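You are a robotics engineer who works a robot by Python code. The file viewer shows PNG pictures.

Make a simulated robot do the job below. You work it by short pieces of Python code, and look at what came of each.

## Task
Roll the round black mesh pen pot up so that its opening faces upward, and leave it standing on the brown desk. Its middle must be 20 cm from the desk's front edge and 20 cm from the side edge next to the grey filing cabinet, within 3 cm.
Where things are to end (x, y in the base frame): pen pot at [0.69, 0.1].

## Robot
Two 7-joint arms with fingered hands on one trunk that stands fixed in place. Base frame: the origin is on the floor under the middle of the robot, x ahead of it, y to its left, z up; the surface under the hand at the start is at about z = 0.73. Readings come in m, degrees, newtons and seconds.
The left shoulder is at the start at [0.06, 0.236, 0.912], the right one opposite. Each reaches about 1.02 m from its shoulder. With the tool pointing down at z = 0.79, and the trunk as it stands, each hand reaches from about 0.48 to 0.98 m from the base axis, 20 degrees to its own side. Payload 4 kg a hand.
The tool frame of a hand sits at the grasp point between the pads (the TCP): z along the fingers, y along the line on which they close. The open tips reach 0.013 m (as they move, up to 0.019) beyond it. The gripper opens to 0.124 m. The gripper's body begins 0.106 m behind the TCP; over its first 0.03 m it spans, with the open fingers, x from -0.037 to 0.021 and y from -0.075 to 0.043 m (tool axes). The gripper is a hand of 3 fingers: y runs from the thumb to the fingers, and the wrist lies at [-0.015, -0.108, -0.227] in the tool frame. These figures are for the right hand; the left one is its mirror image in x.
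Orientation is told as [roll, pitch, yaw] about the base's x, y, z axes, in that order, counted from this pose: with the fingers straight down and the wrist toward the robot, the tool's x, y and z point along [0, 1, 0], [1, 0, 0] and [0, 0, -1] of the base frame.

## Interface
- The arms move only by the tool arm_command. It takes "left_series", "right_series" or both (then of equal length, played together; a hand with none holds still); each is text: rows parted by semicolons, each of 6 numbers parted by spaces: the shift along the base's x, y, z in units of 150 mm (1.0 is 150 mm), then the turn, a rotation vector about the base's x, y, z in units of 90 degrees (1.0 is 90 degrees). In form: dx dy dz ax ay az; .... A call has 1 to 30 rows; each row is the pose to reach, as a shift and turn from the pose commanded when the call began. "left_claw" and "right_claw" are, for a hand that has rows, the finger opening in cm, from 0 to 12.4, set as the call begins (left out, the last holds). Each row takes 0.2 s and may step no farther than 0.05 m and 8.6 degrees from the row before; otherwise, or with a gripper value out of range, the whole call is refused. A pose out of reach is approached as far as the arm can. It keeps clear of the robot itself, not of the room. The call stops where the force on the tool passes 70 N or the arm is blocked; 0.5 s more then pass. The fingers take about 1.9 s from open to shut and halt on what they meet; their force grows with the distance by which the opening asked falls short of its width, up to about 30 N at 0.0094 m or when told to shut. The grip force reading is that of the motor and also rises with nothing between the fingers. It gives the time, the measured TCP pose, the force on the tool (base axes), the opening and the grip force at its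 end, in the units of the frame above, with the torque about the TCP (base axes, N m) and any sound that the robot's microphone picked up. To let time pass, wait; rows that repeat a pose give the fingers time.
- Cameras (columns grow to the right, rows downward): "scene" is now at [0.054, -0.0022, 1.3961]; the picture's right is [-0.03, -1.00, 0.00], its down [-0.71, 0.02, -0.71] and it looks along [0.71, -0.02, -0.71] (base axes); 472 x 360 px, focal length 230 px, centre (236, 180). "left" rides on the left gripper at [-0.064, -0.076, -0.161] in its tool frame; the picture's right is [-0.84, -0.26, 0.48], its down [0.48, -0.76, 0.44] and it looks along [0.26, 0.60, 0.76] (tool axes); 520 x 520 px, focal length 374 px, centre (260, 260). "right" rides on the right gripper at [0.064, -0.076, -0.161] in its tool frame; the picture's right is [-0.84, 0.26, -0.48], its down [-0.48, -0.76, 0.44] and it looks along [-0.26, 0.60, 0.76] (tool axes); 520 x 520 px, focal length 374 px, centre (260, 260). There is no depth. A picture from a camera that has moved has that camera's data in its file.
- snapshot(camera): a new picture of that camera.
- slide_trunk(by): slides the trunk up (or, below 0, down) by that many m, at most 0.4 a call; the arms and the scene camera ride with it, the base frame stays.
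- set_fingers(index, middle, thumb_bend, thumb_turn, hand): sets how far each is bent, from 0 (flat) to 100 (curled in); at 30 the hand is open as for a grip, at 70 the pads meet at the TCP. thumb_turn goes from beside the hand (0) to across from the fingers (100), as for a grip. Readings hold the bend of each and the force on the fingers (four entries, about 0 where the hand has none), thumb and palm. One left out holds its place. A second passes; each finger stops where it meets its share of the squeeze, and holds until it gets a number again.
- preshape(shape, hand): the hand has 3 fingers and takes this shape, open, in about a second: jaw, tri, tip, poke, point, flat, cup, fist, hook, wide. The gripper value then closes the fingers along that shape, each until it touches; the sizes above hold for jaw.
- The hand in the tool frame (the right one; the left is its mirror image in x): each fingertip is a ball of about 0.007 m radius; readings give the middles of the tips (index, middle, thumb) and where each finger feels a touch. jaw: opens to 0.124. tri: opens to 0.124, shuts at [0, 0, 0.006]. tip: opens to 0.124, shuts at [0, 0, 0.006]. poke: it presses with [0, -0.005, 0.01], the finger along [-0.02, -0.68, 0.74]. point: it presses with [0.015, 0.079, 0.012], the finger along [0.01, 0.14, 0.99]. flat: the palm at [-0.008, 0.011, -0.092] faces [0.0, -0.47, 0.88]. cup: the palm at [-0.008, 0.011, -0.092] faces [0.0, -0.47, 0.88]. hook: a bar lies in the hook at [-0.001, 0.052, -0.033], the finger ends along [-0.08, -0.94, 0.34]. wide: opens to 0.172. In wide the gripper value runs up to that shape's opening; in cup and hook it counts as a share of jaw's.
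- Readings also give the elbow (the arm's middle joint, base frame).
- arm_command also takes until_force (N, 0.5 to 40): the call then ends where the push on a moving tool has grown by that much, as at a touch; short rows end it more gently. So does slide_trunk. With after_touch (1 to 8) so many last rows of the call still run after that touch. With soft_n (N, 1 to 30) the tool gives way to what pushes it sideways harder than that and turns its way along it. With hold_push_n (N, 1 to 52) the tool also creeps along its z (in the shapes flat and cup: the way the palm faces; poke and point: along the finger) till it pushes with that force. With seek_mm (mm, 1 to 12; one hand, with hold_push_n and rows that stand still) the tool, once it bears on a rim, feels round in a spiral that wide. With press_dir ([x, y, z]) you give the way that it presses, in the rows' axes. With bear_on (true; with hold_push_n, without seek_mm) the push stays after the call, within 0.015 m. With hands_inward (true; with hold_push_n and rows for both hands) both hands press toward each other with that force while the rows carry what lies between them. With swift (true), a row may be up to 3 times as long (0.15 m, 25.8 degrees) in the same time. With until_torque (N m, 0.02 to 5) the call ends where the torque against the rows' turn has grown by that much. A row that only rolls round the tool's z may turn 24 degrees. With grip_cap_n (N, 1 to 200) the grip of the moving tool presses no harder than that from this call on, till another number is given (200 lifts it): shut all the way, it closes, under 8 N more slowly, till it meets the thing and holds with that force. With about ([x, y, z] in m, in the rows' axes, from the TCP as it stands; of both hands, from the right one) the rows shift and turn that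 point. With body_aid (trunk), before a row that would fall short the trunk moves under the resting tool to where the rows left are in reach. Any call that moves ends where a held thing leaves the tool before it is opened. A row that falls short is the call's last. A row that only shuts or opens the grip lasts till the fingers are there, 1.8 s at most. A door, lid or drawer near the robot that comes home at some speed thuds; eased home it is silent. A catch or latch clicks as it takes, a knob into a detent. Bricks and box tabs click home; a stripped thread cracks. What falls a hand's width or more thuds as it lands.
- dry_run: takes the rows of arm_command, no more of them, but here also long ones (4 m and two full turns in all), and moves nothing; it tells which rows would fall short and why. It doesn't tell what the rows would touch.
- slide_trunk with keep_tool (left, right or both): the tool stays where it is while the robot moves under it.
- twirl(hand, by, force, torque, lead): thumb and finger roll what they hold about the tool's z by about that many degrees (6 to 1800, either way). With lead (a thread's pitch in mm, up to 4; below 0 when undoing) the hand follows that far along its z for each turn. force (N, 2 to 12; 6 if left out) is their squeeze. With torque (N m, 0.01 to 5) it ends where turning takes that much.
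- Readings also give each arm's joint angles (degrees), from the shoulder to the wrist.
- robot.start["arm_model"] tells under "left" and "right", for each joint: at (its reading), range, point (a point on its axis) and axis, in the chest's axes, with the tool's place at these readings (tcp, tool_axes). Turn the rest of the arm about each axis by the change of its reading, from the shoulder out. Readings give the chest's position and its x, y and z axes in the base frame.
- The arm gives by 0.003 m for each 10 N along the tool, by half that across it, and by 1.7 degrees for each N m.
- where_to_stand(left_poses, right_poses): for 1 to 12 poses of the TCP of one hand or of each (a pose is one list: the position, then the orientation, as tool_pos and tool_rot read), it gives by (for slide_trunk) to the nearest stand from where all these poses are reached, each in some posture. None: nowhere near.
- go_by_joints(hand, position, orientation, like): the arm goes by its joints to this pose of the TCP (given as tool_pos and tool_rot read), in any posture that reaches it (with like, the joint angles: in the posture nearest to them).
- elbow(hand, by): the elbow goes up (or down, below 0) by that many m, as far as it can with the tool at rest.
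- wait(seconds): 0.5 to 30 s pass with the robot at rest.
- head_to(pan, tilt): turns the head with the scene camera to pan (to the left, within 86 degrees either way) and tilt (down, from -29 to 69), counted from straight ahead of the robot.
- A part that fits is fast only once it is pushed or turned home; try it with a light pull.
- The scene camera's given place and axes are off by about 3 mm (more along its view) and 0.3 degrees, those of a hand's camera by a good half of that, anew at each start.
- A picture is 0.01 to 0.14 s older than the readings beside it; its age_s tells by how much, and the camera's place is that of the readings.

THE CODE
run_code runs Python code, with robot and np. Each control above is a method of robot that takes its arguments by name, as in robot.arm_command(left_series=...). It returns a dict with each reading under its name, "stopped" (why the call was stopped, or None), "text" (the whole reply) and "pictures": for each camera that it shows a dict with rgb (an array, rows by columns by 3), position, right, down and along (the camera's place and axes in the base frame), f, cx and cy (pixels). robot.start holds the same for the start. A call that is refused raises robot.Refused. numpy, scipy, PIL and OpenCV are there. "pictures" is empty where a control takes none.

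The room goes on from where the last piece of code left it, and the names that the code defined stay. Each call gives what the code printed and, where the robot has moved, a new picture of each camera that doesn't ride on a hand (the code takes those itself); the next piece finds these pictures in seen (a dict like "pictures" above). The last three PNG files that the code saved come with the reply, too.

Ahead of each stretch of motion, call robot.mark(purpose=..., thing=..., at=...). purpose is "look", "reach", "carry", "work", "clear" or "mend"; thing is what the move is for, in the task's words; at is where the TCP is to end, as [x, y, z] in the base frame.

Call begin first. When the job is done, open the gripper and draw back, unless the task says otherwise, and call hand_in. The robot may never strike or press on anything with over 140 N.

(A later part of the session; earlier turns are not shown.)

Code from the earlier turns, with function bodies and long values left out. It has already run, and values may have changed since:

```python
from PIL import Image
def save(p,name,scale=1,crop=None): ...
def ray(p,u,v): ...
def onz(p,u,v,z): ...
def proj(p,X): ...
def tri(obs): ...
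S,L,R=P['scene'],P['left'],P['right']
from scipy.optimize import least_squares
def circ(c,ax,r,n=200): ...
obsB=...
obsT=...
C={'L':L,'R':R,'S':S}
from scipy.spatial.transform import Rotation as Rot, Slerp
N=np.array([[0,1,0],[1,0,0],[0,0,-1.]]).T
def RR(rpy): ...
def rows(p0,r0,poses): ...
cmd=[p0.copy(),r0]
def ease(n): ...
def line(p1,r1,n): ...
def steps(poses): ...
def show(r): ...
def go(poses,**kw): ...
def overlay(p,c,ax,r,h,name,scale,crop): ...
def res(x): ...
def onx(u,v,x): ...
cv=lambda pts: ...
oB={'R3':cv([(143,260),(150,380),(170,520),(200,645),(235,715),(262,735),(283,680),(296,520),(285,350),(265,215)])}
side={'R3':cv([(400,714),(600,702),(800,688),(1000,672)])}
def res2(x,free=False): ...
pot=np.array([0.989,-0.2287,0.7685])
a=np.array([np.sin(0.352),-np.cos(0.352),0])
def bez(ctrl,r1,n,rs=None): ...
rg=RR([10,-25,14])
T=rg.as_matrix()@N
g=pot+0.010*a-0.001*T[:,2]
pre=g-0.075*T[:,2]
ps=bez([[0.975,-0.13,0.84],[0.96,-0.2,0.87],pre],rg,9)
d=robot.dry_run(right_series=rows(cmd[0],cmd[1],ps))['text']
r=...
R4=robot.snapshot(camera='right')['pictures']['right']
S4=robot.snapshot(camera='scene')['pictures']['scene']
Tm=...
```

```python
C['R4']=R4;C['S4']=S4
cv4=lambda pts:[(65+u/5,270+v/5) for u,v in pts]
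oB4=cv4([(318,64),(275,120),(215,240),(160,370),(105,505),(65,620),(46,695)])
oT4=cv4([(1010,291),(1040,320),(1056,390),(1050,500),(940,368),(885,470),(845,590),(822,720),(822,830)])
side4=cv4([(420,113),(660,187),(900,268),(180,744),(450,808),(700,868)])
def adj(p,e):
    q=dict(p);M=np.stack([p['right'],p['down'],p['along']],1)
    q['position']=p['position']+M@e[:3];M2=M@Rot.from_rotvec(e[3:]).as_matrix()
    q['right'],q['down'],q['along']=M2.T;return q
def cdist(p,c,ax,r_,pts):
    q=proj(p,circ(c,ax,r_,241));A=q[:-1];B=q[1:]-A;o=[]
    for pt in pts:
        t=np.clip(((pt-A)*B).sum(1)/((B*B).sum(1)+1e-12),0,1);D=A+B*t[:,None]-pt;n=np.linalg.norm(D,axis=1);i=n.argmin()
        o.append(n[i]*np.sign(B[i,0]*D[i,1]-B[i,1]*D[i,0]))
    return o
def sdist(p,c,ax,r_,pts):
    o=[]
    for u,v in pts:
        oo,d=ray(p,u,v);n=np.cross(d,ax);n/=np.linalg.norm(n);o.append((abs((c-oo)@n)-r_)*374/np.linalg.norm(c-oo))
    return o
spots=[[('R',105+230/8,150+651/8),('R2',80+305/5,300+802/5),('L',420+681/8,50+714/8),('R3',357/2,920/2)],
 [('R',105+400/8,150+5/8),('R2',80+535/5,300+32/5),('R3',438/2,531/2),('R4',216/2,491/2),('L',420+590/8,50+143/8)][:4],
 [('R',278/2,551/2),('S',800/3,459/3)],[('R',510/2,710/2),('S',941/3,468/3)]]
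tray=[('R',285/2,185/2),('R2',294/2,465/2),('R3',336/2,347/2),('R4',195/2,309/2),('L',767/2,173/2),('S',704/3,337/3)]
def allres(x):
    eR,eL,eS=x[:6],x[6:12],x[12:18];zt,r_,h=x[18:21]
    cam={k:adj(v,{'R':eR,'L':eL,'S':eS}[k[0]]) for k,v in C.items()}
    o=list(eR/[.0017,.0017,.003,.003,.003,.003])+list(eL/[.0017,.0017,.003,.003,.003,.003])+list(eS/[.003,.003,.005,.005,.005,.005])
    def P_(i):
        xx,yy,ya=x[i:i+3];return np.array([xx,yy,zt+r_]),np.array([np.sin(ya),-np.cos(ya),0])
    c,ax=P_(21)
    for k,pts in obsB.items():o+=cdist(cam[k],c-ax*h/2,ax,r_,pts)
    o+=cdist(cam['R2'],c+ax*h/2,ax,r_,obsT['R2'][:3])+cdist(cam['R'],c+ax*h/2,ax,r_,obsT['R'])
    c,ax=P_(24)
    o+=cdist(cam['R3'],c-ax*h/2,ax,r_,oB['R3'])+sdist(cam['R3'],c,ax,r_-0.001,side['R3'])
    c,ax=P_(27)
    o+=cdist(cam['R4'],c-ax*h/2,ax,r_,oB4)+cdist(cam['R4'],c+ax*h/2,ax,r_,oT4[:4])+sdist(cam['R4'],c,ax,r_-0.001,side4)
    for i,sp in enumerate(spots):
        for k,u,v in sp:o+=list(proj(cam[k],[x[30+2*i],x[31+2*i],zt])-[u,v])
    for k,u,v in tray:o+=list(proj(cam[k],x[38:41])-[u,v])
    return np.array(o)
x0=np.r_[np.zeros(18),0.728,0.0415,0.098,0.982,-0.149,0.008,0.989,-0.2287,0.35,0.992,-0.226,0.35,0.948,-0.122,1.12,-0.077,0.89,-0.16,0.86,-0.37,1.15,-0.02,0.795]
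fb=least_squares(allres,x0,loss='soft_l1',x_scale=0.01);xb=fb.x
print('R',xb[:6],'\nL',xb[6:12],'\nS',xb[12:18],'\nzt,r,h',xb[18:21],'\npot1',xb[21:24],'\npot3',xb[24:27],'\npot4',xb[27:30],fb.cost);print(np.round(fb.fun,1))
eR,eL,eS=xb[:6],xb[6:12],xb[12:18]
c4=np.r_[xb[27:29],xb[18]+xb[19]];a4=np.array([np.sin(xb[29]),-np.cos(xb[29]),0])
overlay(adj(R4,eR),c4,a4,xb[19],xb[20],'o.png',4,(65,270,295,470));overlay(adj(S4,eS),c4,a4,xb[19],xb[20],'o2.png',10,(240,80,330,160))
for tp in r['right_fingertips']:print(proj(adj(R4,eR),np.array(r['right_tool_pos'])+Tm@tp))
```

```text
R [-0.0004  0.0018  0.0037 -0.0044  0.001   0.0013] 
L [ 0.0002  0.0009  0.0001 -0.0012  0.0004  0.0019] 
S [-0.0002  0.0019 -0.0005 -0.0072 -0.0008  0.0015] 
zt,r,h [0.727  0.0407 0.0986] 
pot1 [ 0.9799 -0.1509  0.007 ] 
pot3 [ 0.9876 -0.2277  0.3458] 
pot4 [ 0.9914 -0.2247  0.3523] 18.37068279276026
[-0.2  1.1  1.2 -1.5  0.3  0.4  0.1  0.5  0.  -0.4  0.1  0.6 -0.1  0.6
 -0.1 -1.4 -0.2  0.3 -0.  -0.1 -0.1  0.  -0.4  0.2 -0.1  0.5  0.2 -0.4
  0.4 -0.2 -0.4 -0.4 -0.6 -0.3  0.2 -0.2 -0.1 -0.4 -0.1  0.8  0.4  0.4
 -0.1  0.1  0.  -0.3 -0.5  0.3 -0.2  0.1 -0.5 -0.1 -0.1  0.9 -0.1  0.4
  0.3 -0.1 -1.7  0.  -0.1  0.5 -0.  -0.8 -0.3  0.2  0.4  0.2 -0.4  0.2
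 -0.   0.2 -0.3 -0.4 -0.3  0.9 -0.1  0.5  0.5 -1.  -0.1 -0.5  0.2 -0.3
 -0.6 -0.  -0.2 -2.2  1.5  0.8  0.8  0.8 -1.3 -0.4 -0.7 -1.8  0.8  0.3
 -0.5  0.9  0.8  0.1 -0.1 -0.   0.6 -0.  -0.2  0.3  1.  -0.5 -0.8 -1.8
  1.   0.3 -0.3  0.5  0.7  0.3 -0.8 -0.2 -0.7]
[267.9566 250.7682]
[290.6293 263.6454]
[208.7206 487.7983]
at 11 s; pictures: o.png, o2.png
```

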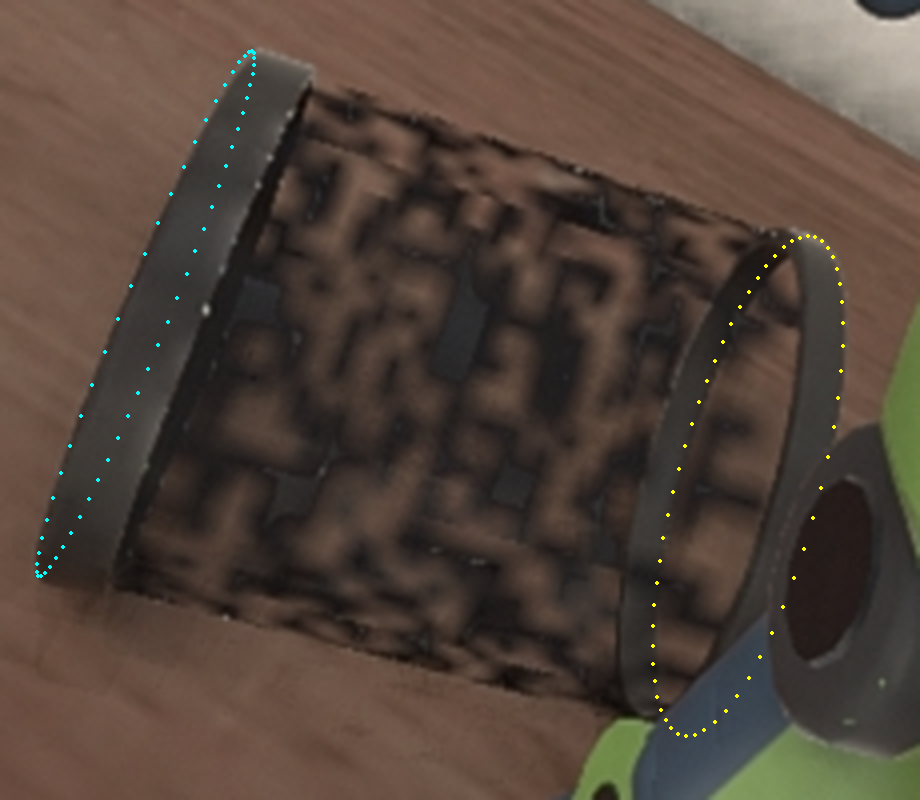

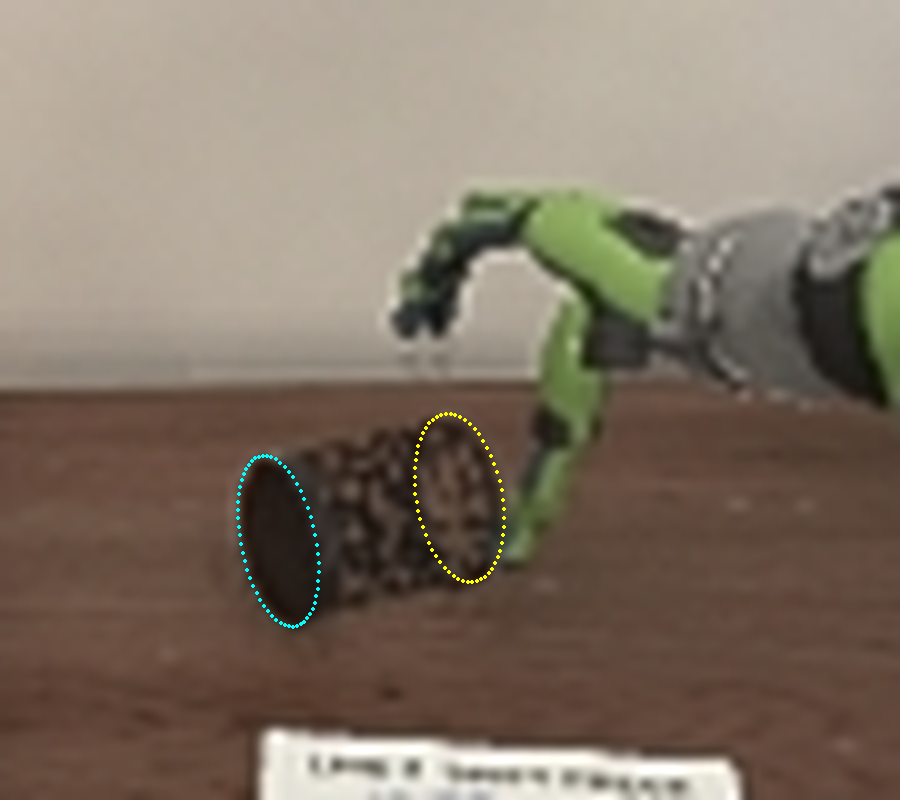

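```python
pot=c4.copy();a=a4.copy();zt=xb[18]
g=pot+0.008*a+0.0005*T[:,2]
ps=line(g,rg,6);print(steps(ps),g)
d=robot.dry_run(right_series=rows(cmd[0],cmd[1],ps))['text'];print(d)
if 'every row' in d:
    robot.mark(purpose='reach',thing='pen pot',at=g.round(3).tolist())
    r=go(ps,right_claw=10.2)
    R5a=robot.snapshot(camera='right')['pictures']['right']
    if r['stopped'] is None and np.linalg.norm(r['right_force'])<4:
        r=go([(g,rg)],right_claw=7.7,grip_cap_n=7)
R5=robot.snapshot(camera='right')['pictures']['right']
overlay(adj(R5a,eR),pot,a,0.0407,0.0986,'o0.png',2,(0,0,520,520))
overlay(adj(R5,eR),pot,a,0.0407,0.0986,'o.png',2,(0,0,520,520))
S5=robot.snapshot(camera='scene')['pictures']['scene'];overlay(adj(S5,eS),pot,a,0.0407,0.0986,'o2.png',10,(240,80,330,160))
```

```text
(np.float64(0.017566890917661823), np.float64(3.4659291102261665e-15)) [ 0.9944 -0.2321  0.7673]
every row is in reach
right fingertips at the last pose, as now bent (base frame): [[1.046, -0.211, 0.791], [1.052, -0.227, 0.788], [0.941, -0.245, 0.739]]
t: 13.3
right_tool_pos: [0.9929, -0.2318, 0.7685]
right_tool_rot: [10.2, -25.0, 13.8]
right_force: [-1.0, -0.1, 0.6]
right_ft_torque: [0.02, 0.05, 0.02]
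right_gripper_width: 0.1027
right_gripper_force: 0.1
right_shape: jaw
right_bend: [37.0, 37.0, 37.0, 99.0]
right_finger forces: [0.0, 0.1, 0.1, 0.0, 0.8, 0.0]
right_fingertips: [[0.0084, 0.0572, 0.0045], [-0.0085, 0.0582, 0.0051], [-0.0002, -0.0592, 0.0043]]
right_touch: [-, -, [-0.0065, -0.064, 0.0106]]
right_joint angles: [12.8, 74.8, 28.7, 27.9, -5.7, 26.0, -38.3]
right_elbow: [0.4472, -0.3254, 0.9557]
right joints allow a turn about the tool's z of: [60.0, 0.0]
trunk travel left (down, up): [-0.275, 0.315]
chest position: [0.0019, -0.0002, 0.9115]
chest axes: [[1.0, 0.0, -0.0025], [0.0, 1.0, 0.0001], [0.0025, -0.0001, 1.0]]
head pan, tilt: [-1.6, 44.8]
t: 14.8
right_tool_pos: [0.9931, -0.2323, 0.7675]
right_tool_rot: [10.2, -25.0, 13.8]
right_force: [0.2, -0.4, -0.2]
right_mean force: [-0.11, -0.06, 0.25]
right_ft_torque: [-0.02, 0.03, 0.02]
right_gripper_width: 0.0855
right_gripper_force: 6.3
right_shape: jaw
right_bend: [46.0, 45.0, 40.0, 99.0]
right_finger forces: [3.2, 2.3, 0.0, 0.1, 5.7, 0.1]
right_fingertips: [[0.0083, 0.0455, 0.0048], [-0.0078, 0.0457, 0.0042], [0.0, -0.0509, 0.0079]]
right_touch: [[0.0071, 0.0403, 0.0031], [-0.0095, 0.0418, 0.0022], [0.0024, -0.034, -0.0185]]
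right_joint angles: [12.8, 75.0, 28.7, 27.4, -5.7, 26.2, -38.3]
right_elbow: [0.4485, -0.3233, 0.9528]
right joints allow a turn about the tool's z of: [60.0, 0.0]
trunk travel left (down, up): [-0.275, 0.315]
chest position: [0.002, -0.0002, 0.9115]
chest axes: [[1.0, 0.0, -0.0026], [0.0, 1.0, 0.0001], [0.0026, -0.0001, 1.0]]
head pan, tilt: [-1.6, 44.8]
at 15 s; pictures: scene, o0.png, o.png, o2.png
```

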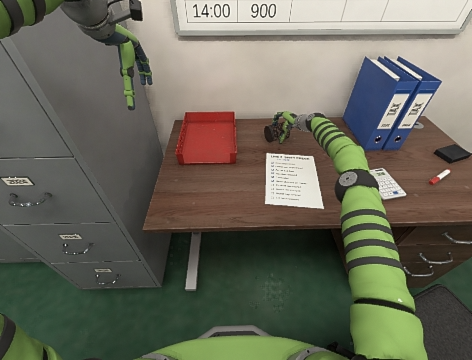

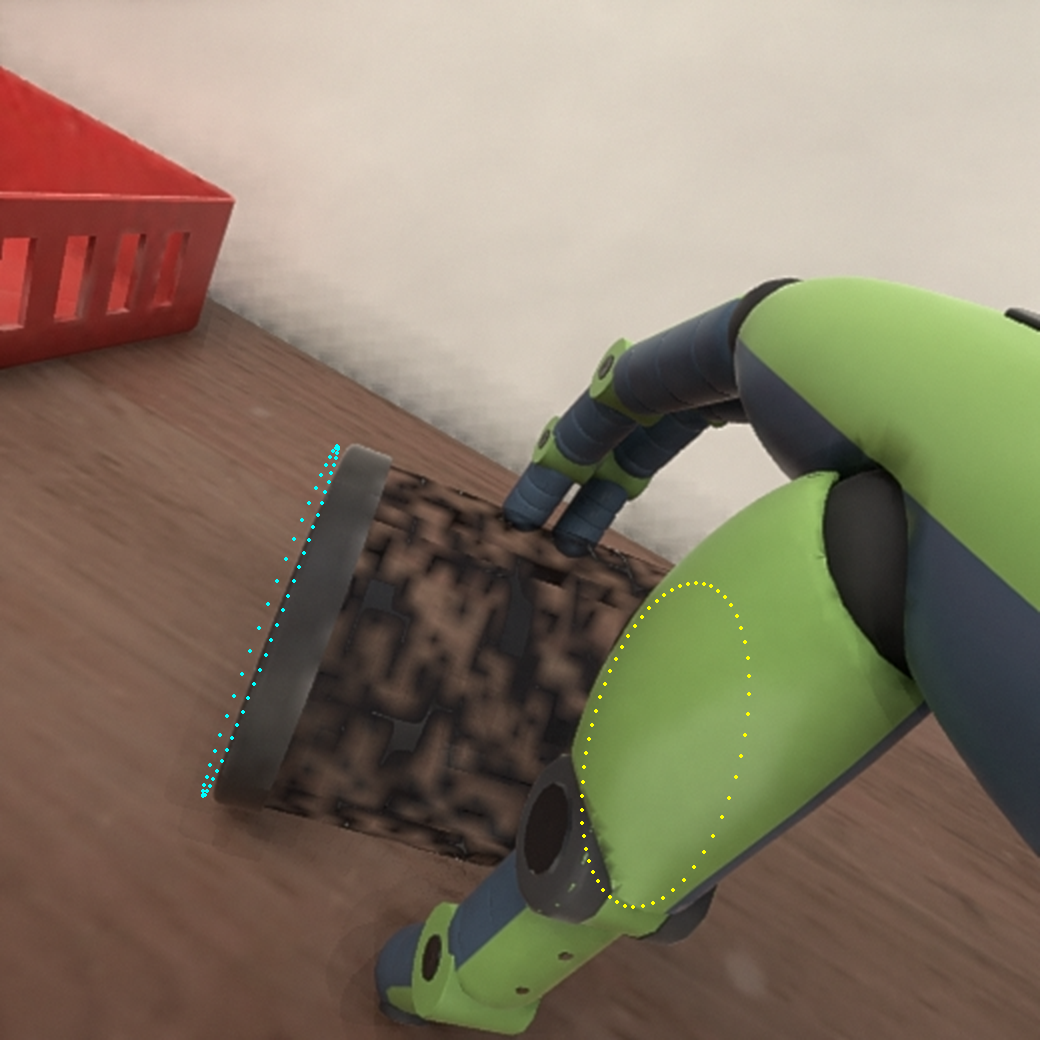

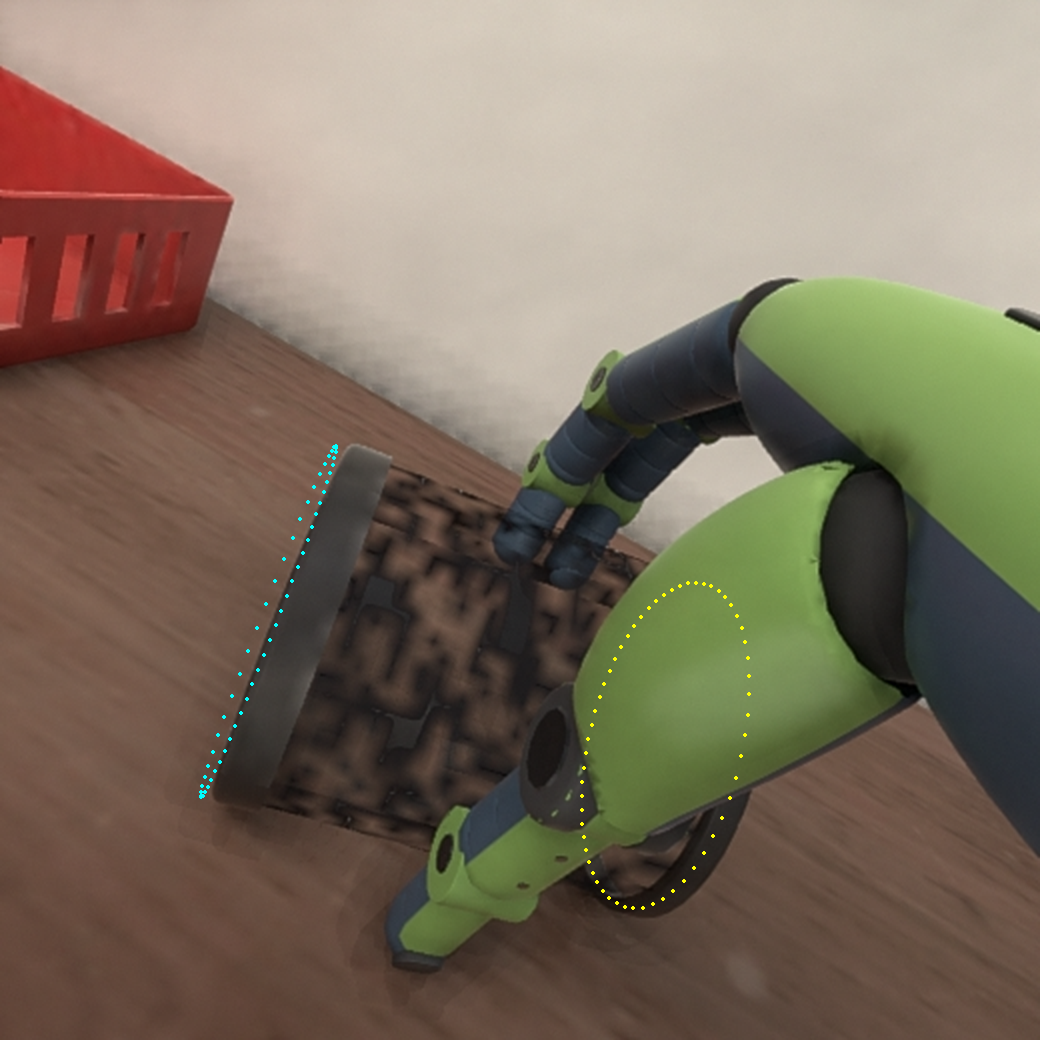

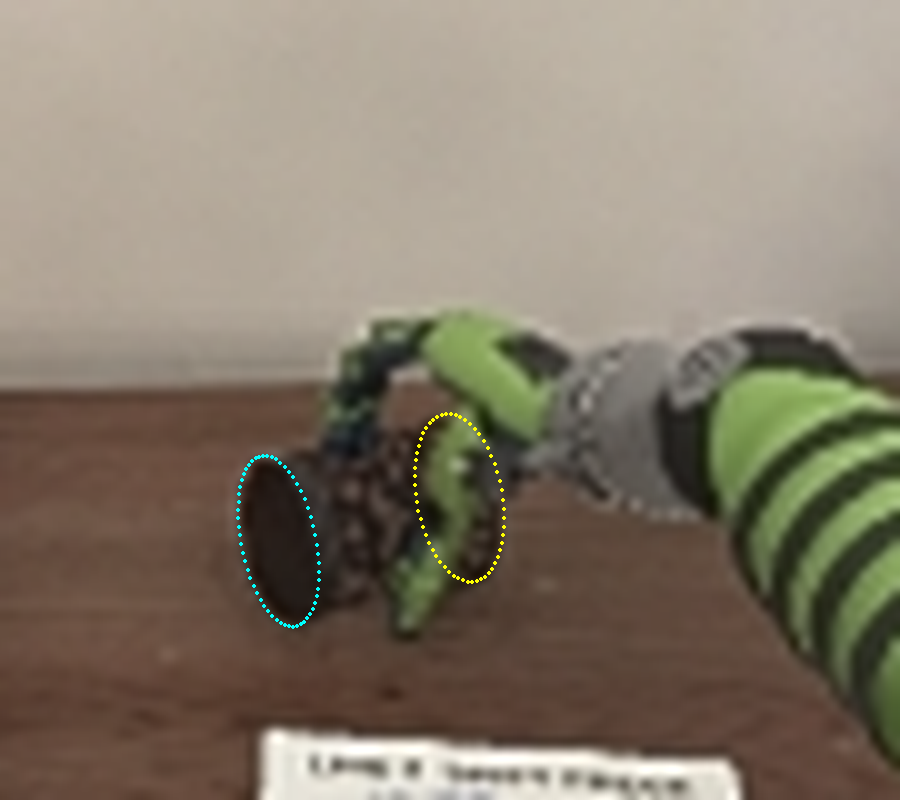

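```python
up=g+[-0.025,0.005,0.04]
ps=bez([g+[-0.003,0,0.025],up],rg,5);print(steps(ps))
robot.mark(purpose='carry',thing='pen pot',at=up.round(3).tolist())
r=go(ps)
R6=robot.snapshot(camera='right')['pictures']['right']
im=np.hstack([R5['rgb'],R6['rgb']]);Image.fromarray(im).resize((1560,780),Image.LANCZOS).save('o.png')
S6=robot.snapshot(camera='scene')['pictures']['scene'];save(S6,'s.png',10,(240,80,330,160))
```

```text
(np.float64(0.013256463205839807), np.float64(3.4026454138433503e-15))
t: 16.3
right_tool_pos: [0.9696, -0.228, 0.8098]
right_tool_rot: [10.2, -25.1, 13.8]
right_force: [0.3, 0.6, -1.1]
right_ft_torque: [-0.04, -0.03, 0.01]
right_gripper_width: 0.086
right_gripper_force: 7.5
right_shape: jaw
right_bend: [45.0, 44.0, 41.0, 99.0]
right_finger forces: [5.1, 3.1, 0.1, 0.0, 8.4, 0.1]
right_fingertips: [[0.0082, 0.0465, 0.006], [-0.0091, 0.0477, 0.0043], [0.0008, -0.0529, 0.0059]]
right_touch: [[0.0084, 0.0418, 0.0033], [-0.0091, 0.0436, 0.0032], [0.0024, -0.0323, -0.0184]]
right_joint angles: [14.7, 64.2, 26.6, 44.4, -5.6, 19.7, -33.9]
right_elbow: [0.4246, -0.3578, 1.0179]
right joints allow a turn about the tool's z of: [80.0, -20.0]
trunk travel left (down, up): [-0.275, 0.315]
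chest position: [0.0019, -0.0002, 0.9115]
chest axes: [[1.0, 0.0, -0.0026], [0.0, 1.0, 0.0002], [0.0026, -0.0002, 1.0]]
head pan, tilt: [-1.6, 44.8]
at 16 s; pictures: scene, o.png, s.png
```

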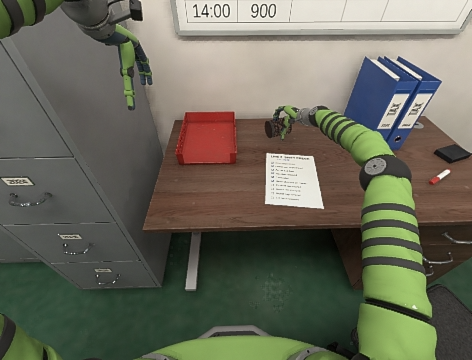

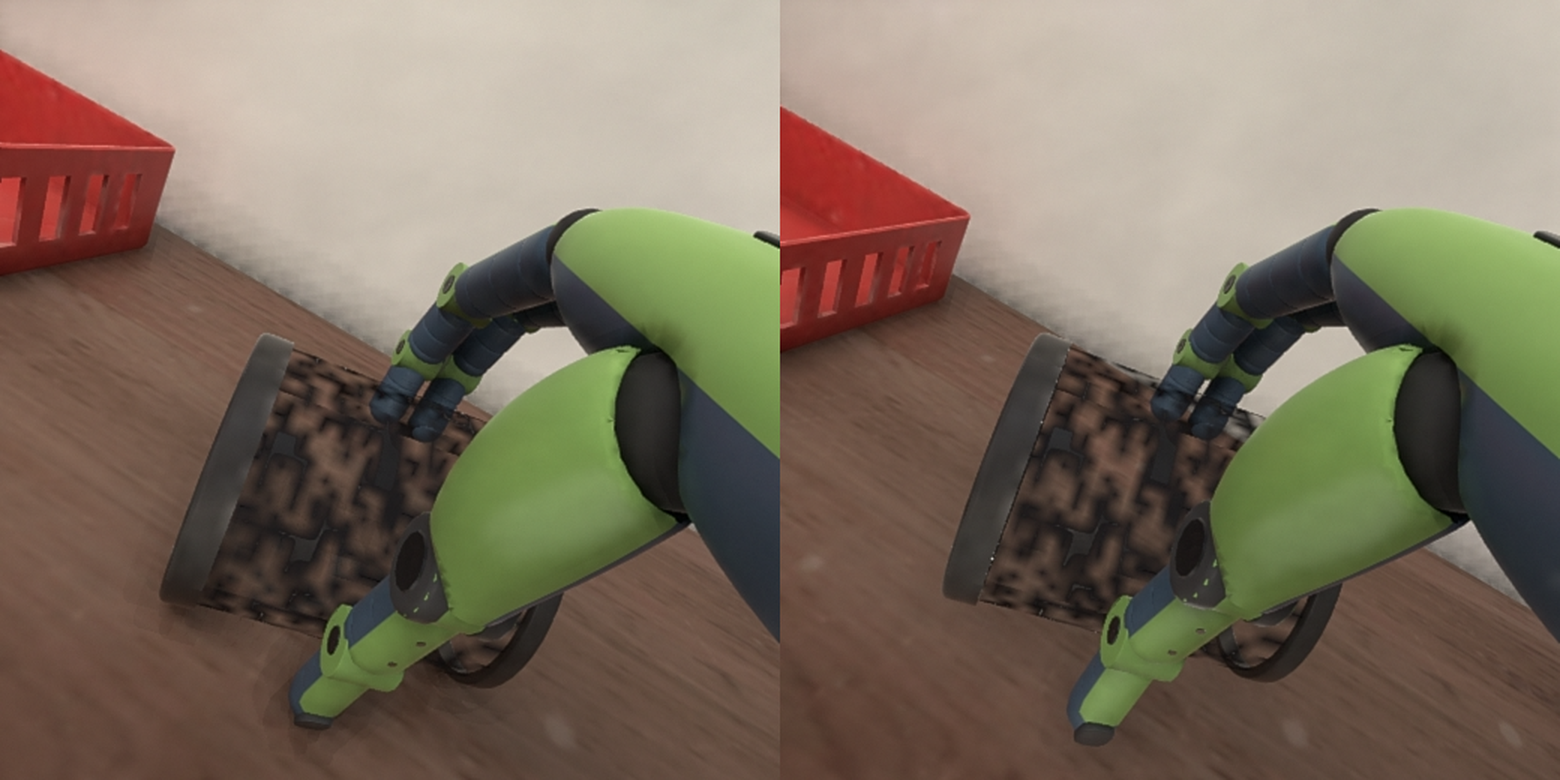

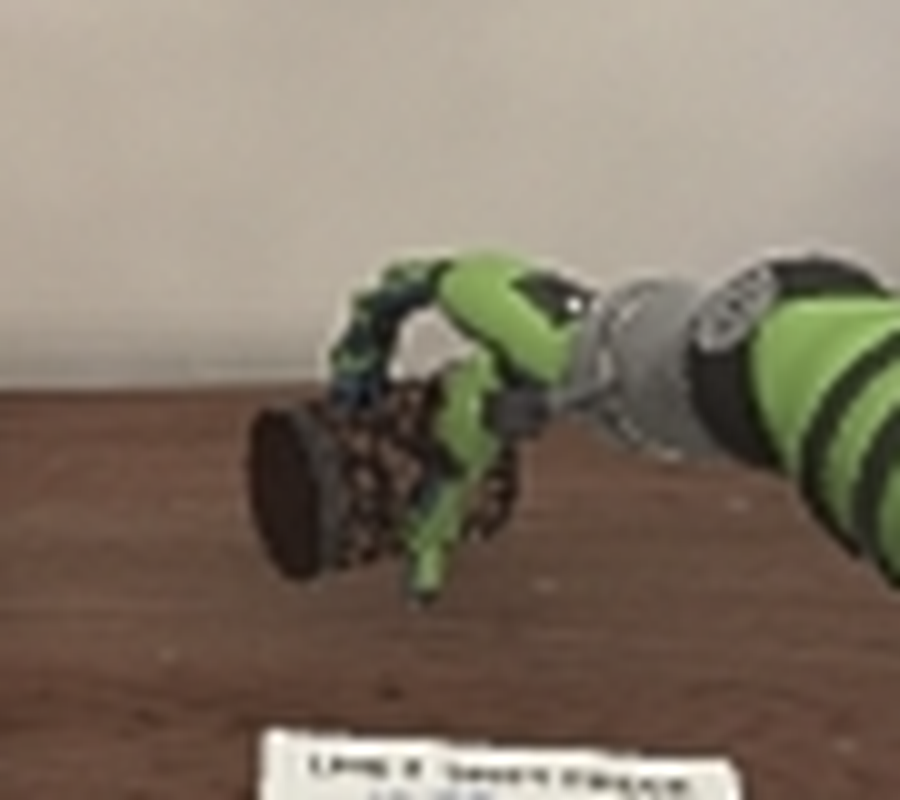

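```python
zt=0.729
Sa=adj(S,eS)
print('front-left corner',onz(Sa,430/3,685/3,zt),'front edge',onz(Sa,800/3,679/3,zt),'left edge',onz(Sa,478/3,520/3,zt),onz(Sa,525/3,361/3,zt))
La=adj(L,eL);print('left edge by left cam',onz(La,511/2,368/2,zt),onz(La,620/2,655/2,zt),onz(La,770/2,1036/2,zt))
k=520/780
oB6=[((u-780)*k,v*k) for u,v in [(1041,335),(1024,365),(1000,425),(975,490),(955,550),(944,592)]]
oT6=[((u-780)*k,v*k) for u,v in [(1340,597),(1325,635),(1300,668),(1275,682)]]
sd6=[((u-780)*k,v*k) for u,v in [(1075,345),(1140,370),(1255,412),(985,604),(1040,618),(1090,631)]]
def fitpot(p,oB_,oT_,sd_,c0,a0,r_=0.0407,h=0.0986):
    u=np.cross(a0,[0.3,0.5,0.8]);u/=np.linalg.norm(u);w=np.cross(a0,u)
    def un(x):
        ax=a0+x[3]*u+x[4]*w;return c0+x[:3],ax/np.linalg.norm(ax)
    def rs(x):
        c,ax=un(x);return np.array(cdist(p,c-ax*h/2,ax,r_,oB_)+cdist(p,c+ax*h/2,ax,r_,oT_)+sdist(p,c,ax,r_-0.001,sd_)+list(x[:3]/0.01)+list(x[3:]/0.1))
    f=least_squares(rs,np.zeros(5),x_scale=0.01,loss='soft_l1');print(np.round(f.fun,1));return un(f.x)
pm=np.array(r['right_tool_pos']);Tm=RR(r['right_tool_rot']).as_matrix()@N
c6,a6=fitpot(adj(R6,eR),oB6,oT6,sd6,pm-0.005*a,a)
c_t=(c6-pm)@Tm;a_t=a6@Tm;print(c6,a6,c_t,a_t)
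overlay(adj(R6,eR),c6,a6,0.0407,0.0986,'o.png',3,(80,200,400,480))
def final(psi,tilt,c_t,a_t):
    # tool axes with the pot's axis up, fingers' heading psi, leaned down by tilt
    zz=np.array([0,0,1.])-a_t*a_t[2];zz/=np.linalg.norm(zz);yy=np.cross(a_t,zz)
    Bt=np.stack([zz,yy,a_t],1);Tf=Rot.from_euler('z',psi,degrees=True).as_matrix()@Rot.from_euler('y',tilt,degrees=True).as_matrix()@Rot.from_euler('x',0).as_matrix()@Bt.T
    ax=Tf@a_t;low=0.0493*ax[2]+0.0407*np.hypot(ax[0],ax[1])
    cen=np.array([0.69,0.10,zt+low])+0.0493*np.r_[ax[:2],0]
    return cen-Tf@c_t,Rot.from_matrix(Tf@N.T),Tf
for psi in (-35,-20,-5):
    pf,rf,Tf=final(psi,4,c_t,a_t)
    ps=bez([[0.87,-0.2,0.92],[0.69,0.02,0.93],pf+[0,0,0.03]],rf,20)
    print(psi,pf,rf.as_euler('xyz',degrees=True),'cam',pf+Tf@[0.079,-0.085,-0.175],'wrist',pf+Tf@[-0.015,-0.108,-0.227],steps(ps))
    print(robot.dry_run(right_series=rows(cmd[0],cmd[1],ps+[(pf-[0,0,0.005],rf),(pf-0.12*Tf[:,2]+[0,0,0.03],rf)]))['text'])
```

```text
front-left corner [0.4913 0.2991 0.729 ] front edge [ 0.4872 -0.1171  0.729 ] left edge [0.7598 0.3005 0.729 ] [1.1798 0.3012 0.729 ]
left edge by left cam [1.1813 0.2981 0.729 ] [0.7995 0.3012 0.729 ] [0.5204 0.3003 0.729 ]
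[ 0.1 -0.1  0.1 -0.1  0.7 -0.1 -1.6 -0.2  0.4  1.   0.5  0.1  0.6  0.3
  0.  -0.1 -0.1  0.1  0.4  0.1 -0. ]
[ 0.9667 -0.2223  0.8138] [ 0.3399 -0.9404  0.0065] [ 0.0069  0.0004 -0.003 ] [-0.9855  0.0986 -0.1377]
-35 [0.6958 0.0947 0.787 ] [-78.0246  -5.5894  53.8165] cam [0.4968 0.1403 0.738 ] wrist [0.4521 0.1323 0.838 ] (np.float64(0.0330564188934931), np.float64(5.904978244741255))
every row is in reach
right fingertips at the last pose, as now bent (base frame): [[0.629, 0.197, 0.839], [0.632, 0.195, 0.855], [0.573, 0.115, 0.837]]
-20 [0.697  0.0963 0.787 ] [-78.0246  -5.5894  68.8165] cam [0.4929 0.089  0.738 ] wrist [0.4518 0.0696 0.838 ] (np.float64(0.03311167337518011), np.float64(6.077433897621431))
every row is in reach
right fingertips at the last pose, as now bent (base frame): [[0.606, 0.178, 0.839], [0.609, 0.177, 0.855], [0.572, 0.085, 0.837]]
-5 [0.6977 0.0983 0.787 ] [-78.0246  -5.5894  83.8165] cam [0.5025 0.0383 0.738 ] wrist [0.4678 0.009  0.838 ] (np.float64(0.033192574709910876), np.float64(6.378641413350731))
every row is in reach
right fingertips at the last pose, as now bent (base frame): [[0.588, 0.154, 0.839], [0.592, 0.154, 0.855], [0.58, 0.055, 0.837]]
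at 16 s; pictures: scene, o.png
```

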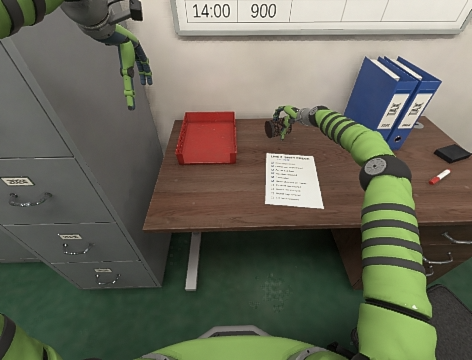

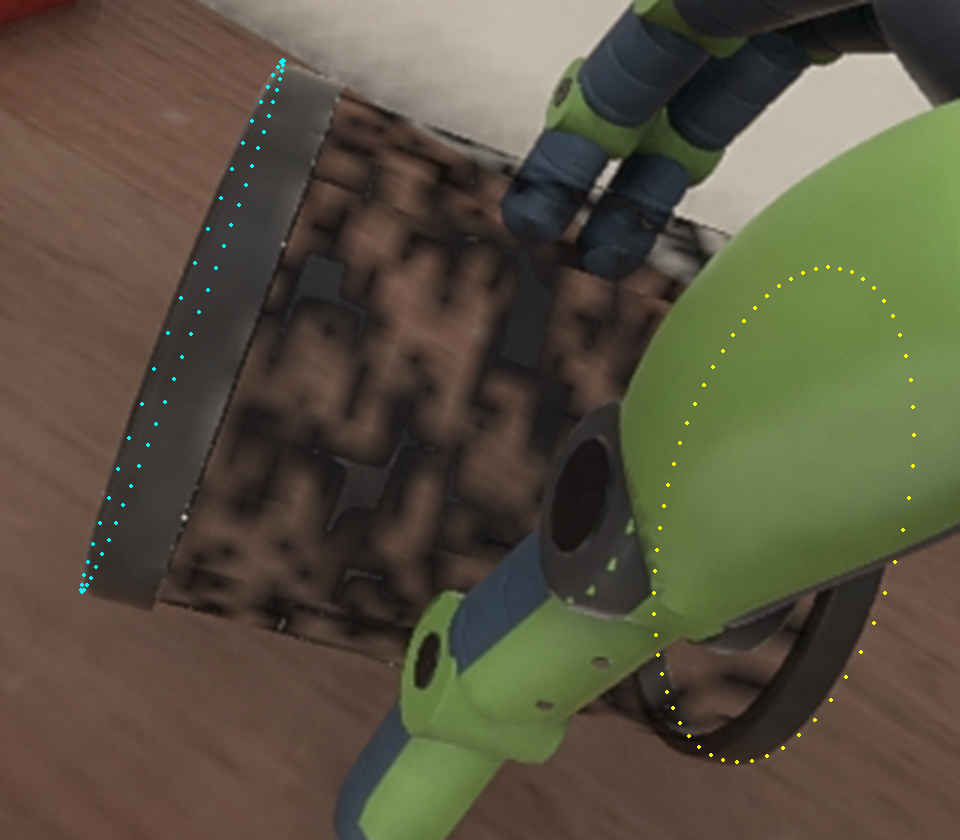

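```python
pf,rf,Tf=final(-18,7,c_t,a_t)
ps=bez([[0.88,-0.21,0.91],[0.69,0.03,0.94],pf+[0,0,0.03]],rf,20)
print(pf,rf.as_euler('xyz',degrees=True),steps(ps))
for p_,r_ in ps:
    Tq=r_.as_matrix()@N;print(p_.round(3),'cam',(p_+Tq@[0.079,-0.085,-0.175]).round(3))
d=robot.dry_run(right_series=rows(cmd[0],cmd[1],ps))['text'];print(d)
if 'every row' in d:
    robot.mark(purpose='carry',thing='pen pot',at=pf.round(3).tolist())
    r=go(ps)
R7=robot.snapshot(camera='right')['pictures']['right']
im=np.hstack([R6['rgb'],R7['rgb']]);Image.fromarray(im).resize((1560,780),Image.LANCZOS).save('o.png')
S7=robot.snapshot(camera='scene')['pictures']['scene'];save(S7,'s.png',6,(130,110,310,290))
L7=robot.snapshot(camera='left')['pictures']['left'];save(L7,'l.png',2)
```

```text
[0.6998 0.0957 0.7887] [-75.0113  -5.5197  70.5248] (np.float64(0.03304253896935419), np.float64(5.959346962825444))
[ 0.962 -0.225  0.815] cam [ 0.798 -0.215  0.945]
[ 0.953 -0.222  0.825] cam [ 0.785 -0.209  0.95 ]
[ 0.94  -0.216  0.836] cam [ 0.769 -0.2    0.956]
[ 0.925 -0.207  0.847] cam [ 0.749 -0.187  0.961]
[ 0.907 -0.194  0.859] cam [ 0.727 -0.171  0.964]
[ 0.888 -0.178  0.87 ] cam [ 0.702 -0.153  0.965]
[ 0.867 -0.16   0.879] cam [ 0.677 -0.132  0.964]
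[ 0.846 -0.138  0.887] cam [ 0.651 -0.109  0.96 ]
[ 0.824 -0.115  0.893] cam [ 0.625 -0.086  0.953]
[ 0.802 -0.09   0.896] cam [ 0.6   -0.062  0.944]
[ 0.782 -0.064  0.898] cam [ 0.576 -0.039  0.932]
[ 0.762 -0.038  0.896] cam [ 0.555 -0.016  0.918]
[ 0.745 -0.013  0.892] cam [0.536 0.005 0.902]
[0.73  0.012 0.886] cam [0.52  0.025 0.885]
[0.718 0.034 0.876] cam [0.508 0.042 0.866]
[0.709 0.054 0.865] cam [0.5   0.056 0.846]
[0.703 0.07  0.852] cam [0.495 0.067 0.826]
[0.7   0.082 0.839] cam [0.493 0.075 0.807]
[0.699 0.09  0.828] cam [0.493 0.079 0.792]
[0.7   0.096 0.819] cam [0.494 0.082 0.78 ]
every row is in reach
right fingertips at the last pose, as now bent (base frame): [[0.717, 0.138, 0.815], [0.722, 0.137, 0.832], [0.687, 0.043, 0.813]]
t: 21.6
right_tool_pos: [0.6994, 0.0963, 0.8198]
right_tool_rot: [-74.8, -5.6, 70.6]
right_force: [0.5, -0.5, -0.5]
right_ft_torque: [-0.01, 0.03, 0.03]
right_gripper_width: 0.0865
right_gripper_force: 7.1
right_shape: jaw
right_bend: [44.0, 44.0, 41.0, 99.0]
right_finger forces: [5.9, 4.4, 0.0, 0.0, 10.3, 0.0]
right_fingertips: [[0.0078, 0.0468, 0.0047], [-0.0091, 0.0477, 0.0043], [0.0007, -0.053, 0.0048]]
right_touch: [[0.0083, 0.0434, 0.0036], [-0.0082, 0.0437, 0.0043], [0.003, -0.0312, -0.0194]]
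right_joint angles: [-57.4, 56.2, -28.7, 112.3, 20.2, -52.7, -78.2]
right_elbow: [0.2648, -0.0331, 1.1903]
right joints allow a turn about the tool's z of: [360.0, -220.0]
trunk travel left (down, up): [-0.275, 0.315]
chest position: [0.0019, 0.0013, 0.9118]
chest axes: [[1.0, 0.0, -0.0018], [0.0, 1.0, -0.001], [0.0018, 0.001, 1.0]]
head pan, tilt: [-1.6, 44.8]
at 22 s; pictures: scene, o.png, s.png, l.png
```

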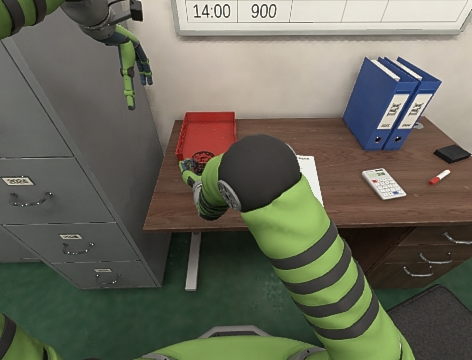

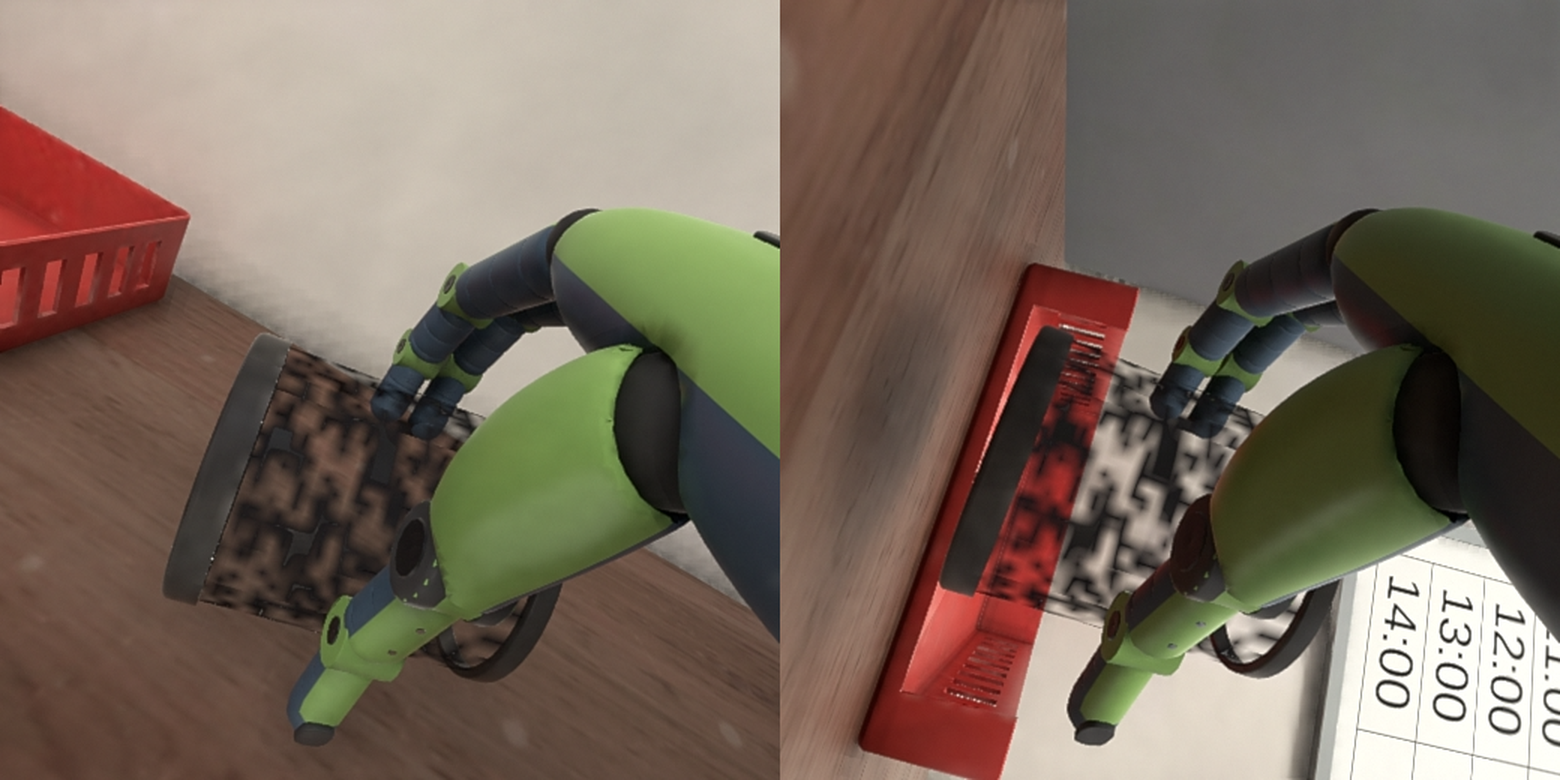

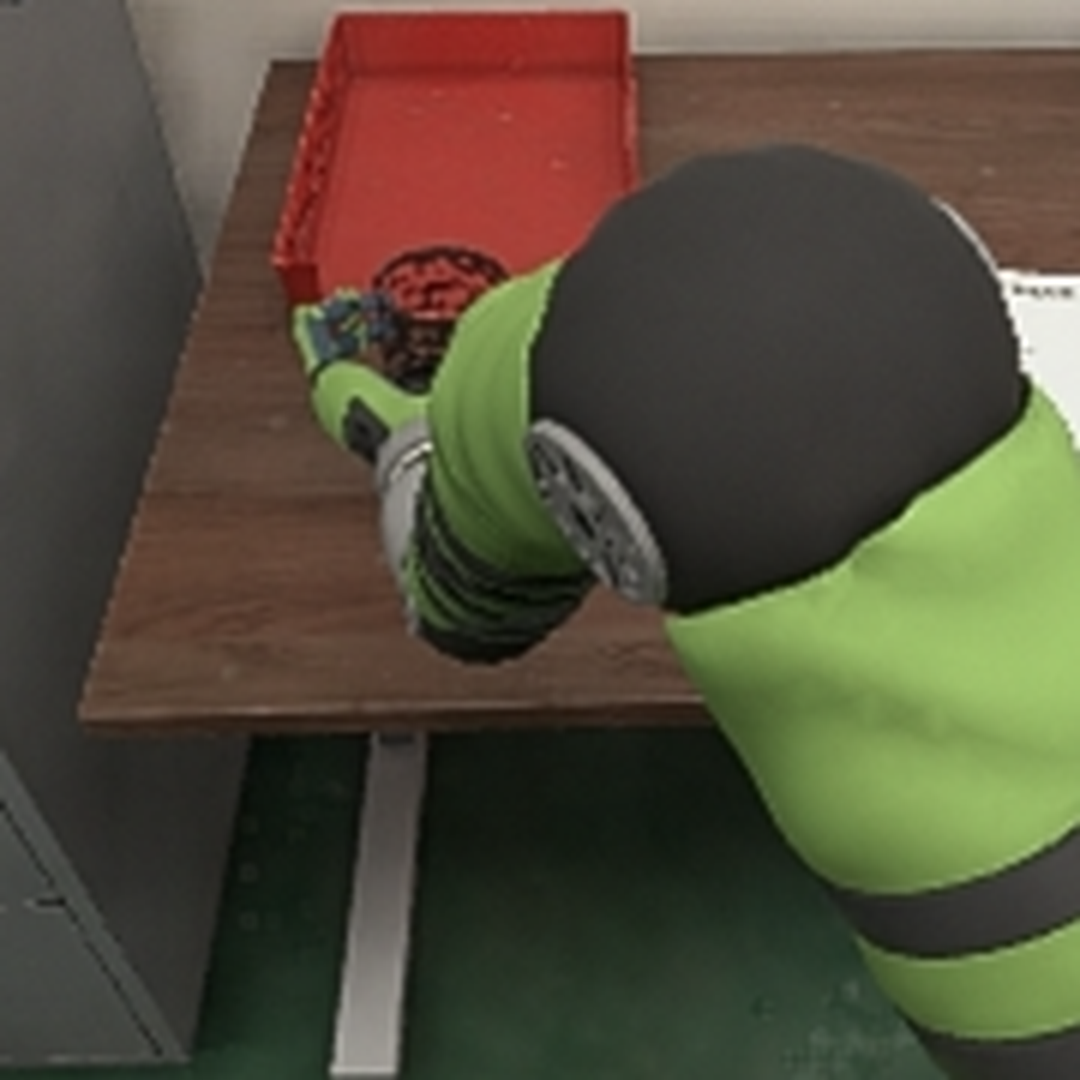

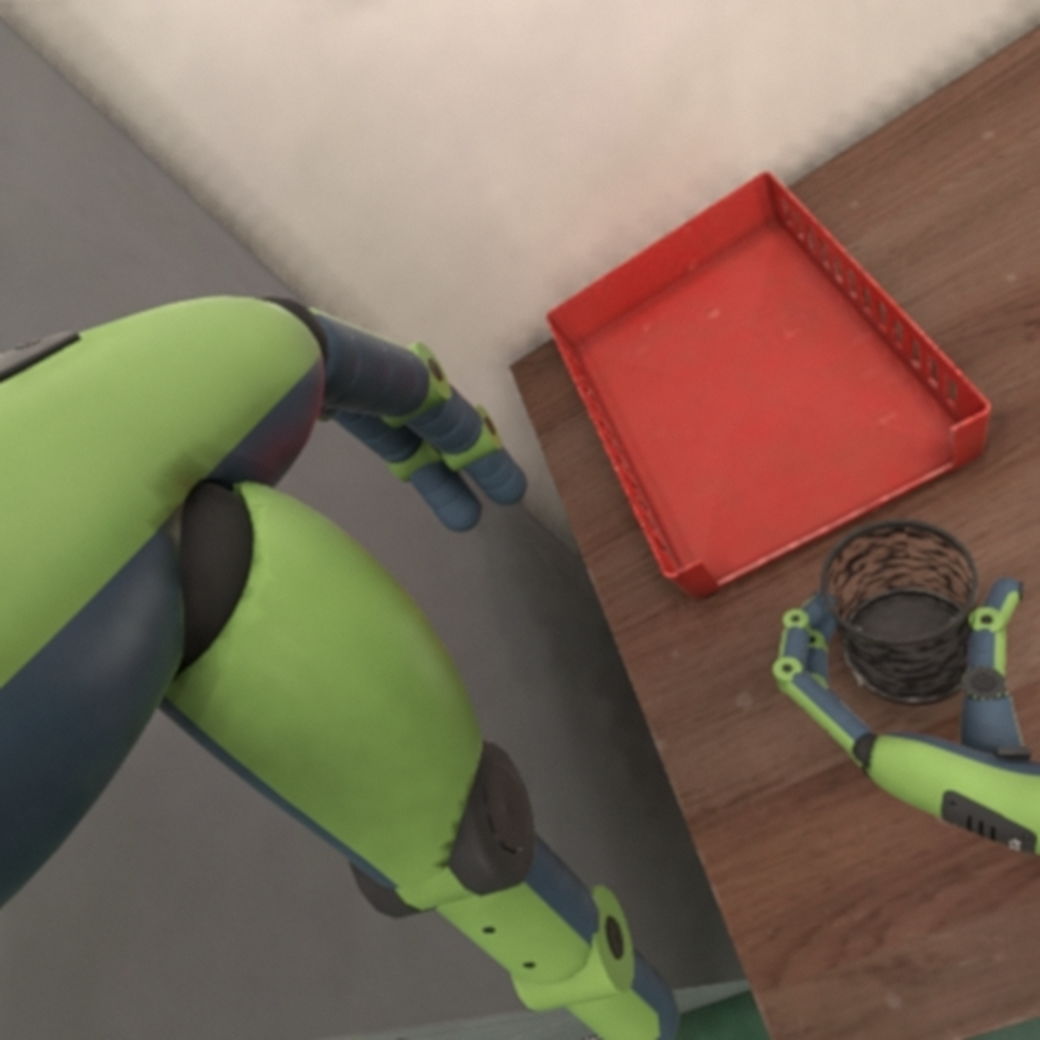

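```python
end=pf-[0,0,0.004]
ps=line(end,rf,7)
robot.mark(purpose='carry',thing='pen pot',at=pf.round(3).tolist())
r=go(ps,until_force=2.5)
R8=robot.snapshot(camera='right')['pictures']['right'];save(R8,'r.png',2)
L8=robot.snapshot(camera='left')['pictures']['left'];save(L8,'l.png',5,(360,230,520,440))
```

```text
t: 23.8
right_tool_pos: [0.699, 0.0933, 0.7868]
right_tool_rot: [-74.9, -5.7, 70.7]
right_force: [0.0, 1.1, 0.4]
right_ft_torque: [-0.01, -0.08, 0.02]
right_gripper_width: 0.0865
right_gripper_force: 7.1
right_shape: jaw
right_bend: [44.0, 44.0, 40.0, 99.0]
right_finger forces: [5.0, 4.3, 0.1, 0.0, 9.1, 0.1]
right_fingertips: [[0.0078, 0.0468, 0.0047], [-0.0091, 0.0477, 0.0043], [-0.0002, -0.0506, 0.0067]]
right_touch: [[0.0084, 0.0432, 0.0024], [-0.0089, 0.0429, 0.003], [0.0035, -0.0311, -0.0176]]
right_joint angles: [-55.8, 60.2, -27.8, 111.8, 19.9, -56.2, -76.4]
right_elbow: [0.2796, -0.019, 1.1709]
right joints allow a turn about the tool's z of: [360.0, -220.0]
trunk travel left (down, up): [-0.275, 0.315]
chest position: [0.0018, 0.0014, 0.9118]
chest axes: [[1.0, 0.0, -0.0017], [0.0, 1.0, -0.0011], [0.0017, 0.0011, 1.0]]
head pan, tilt: [-1.6, 44.8]
at 24 s; pictures: scene, r.png, l.png
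```

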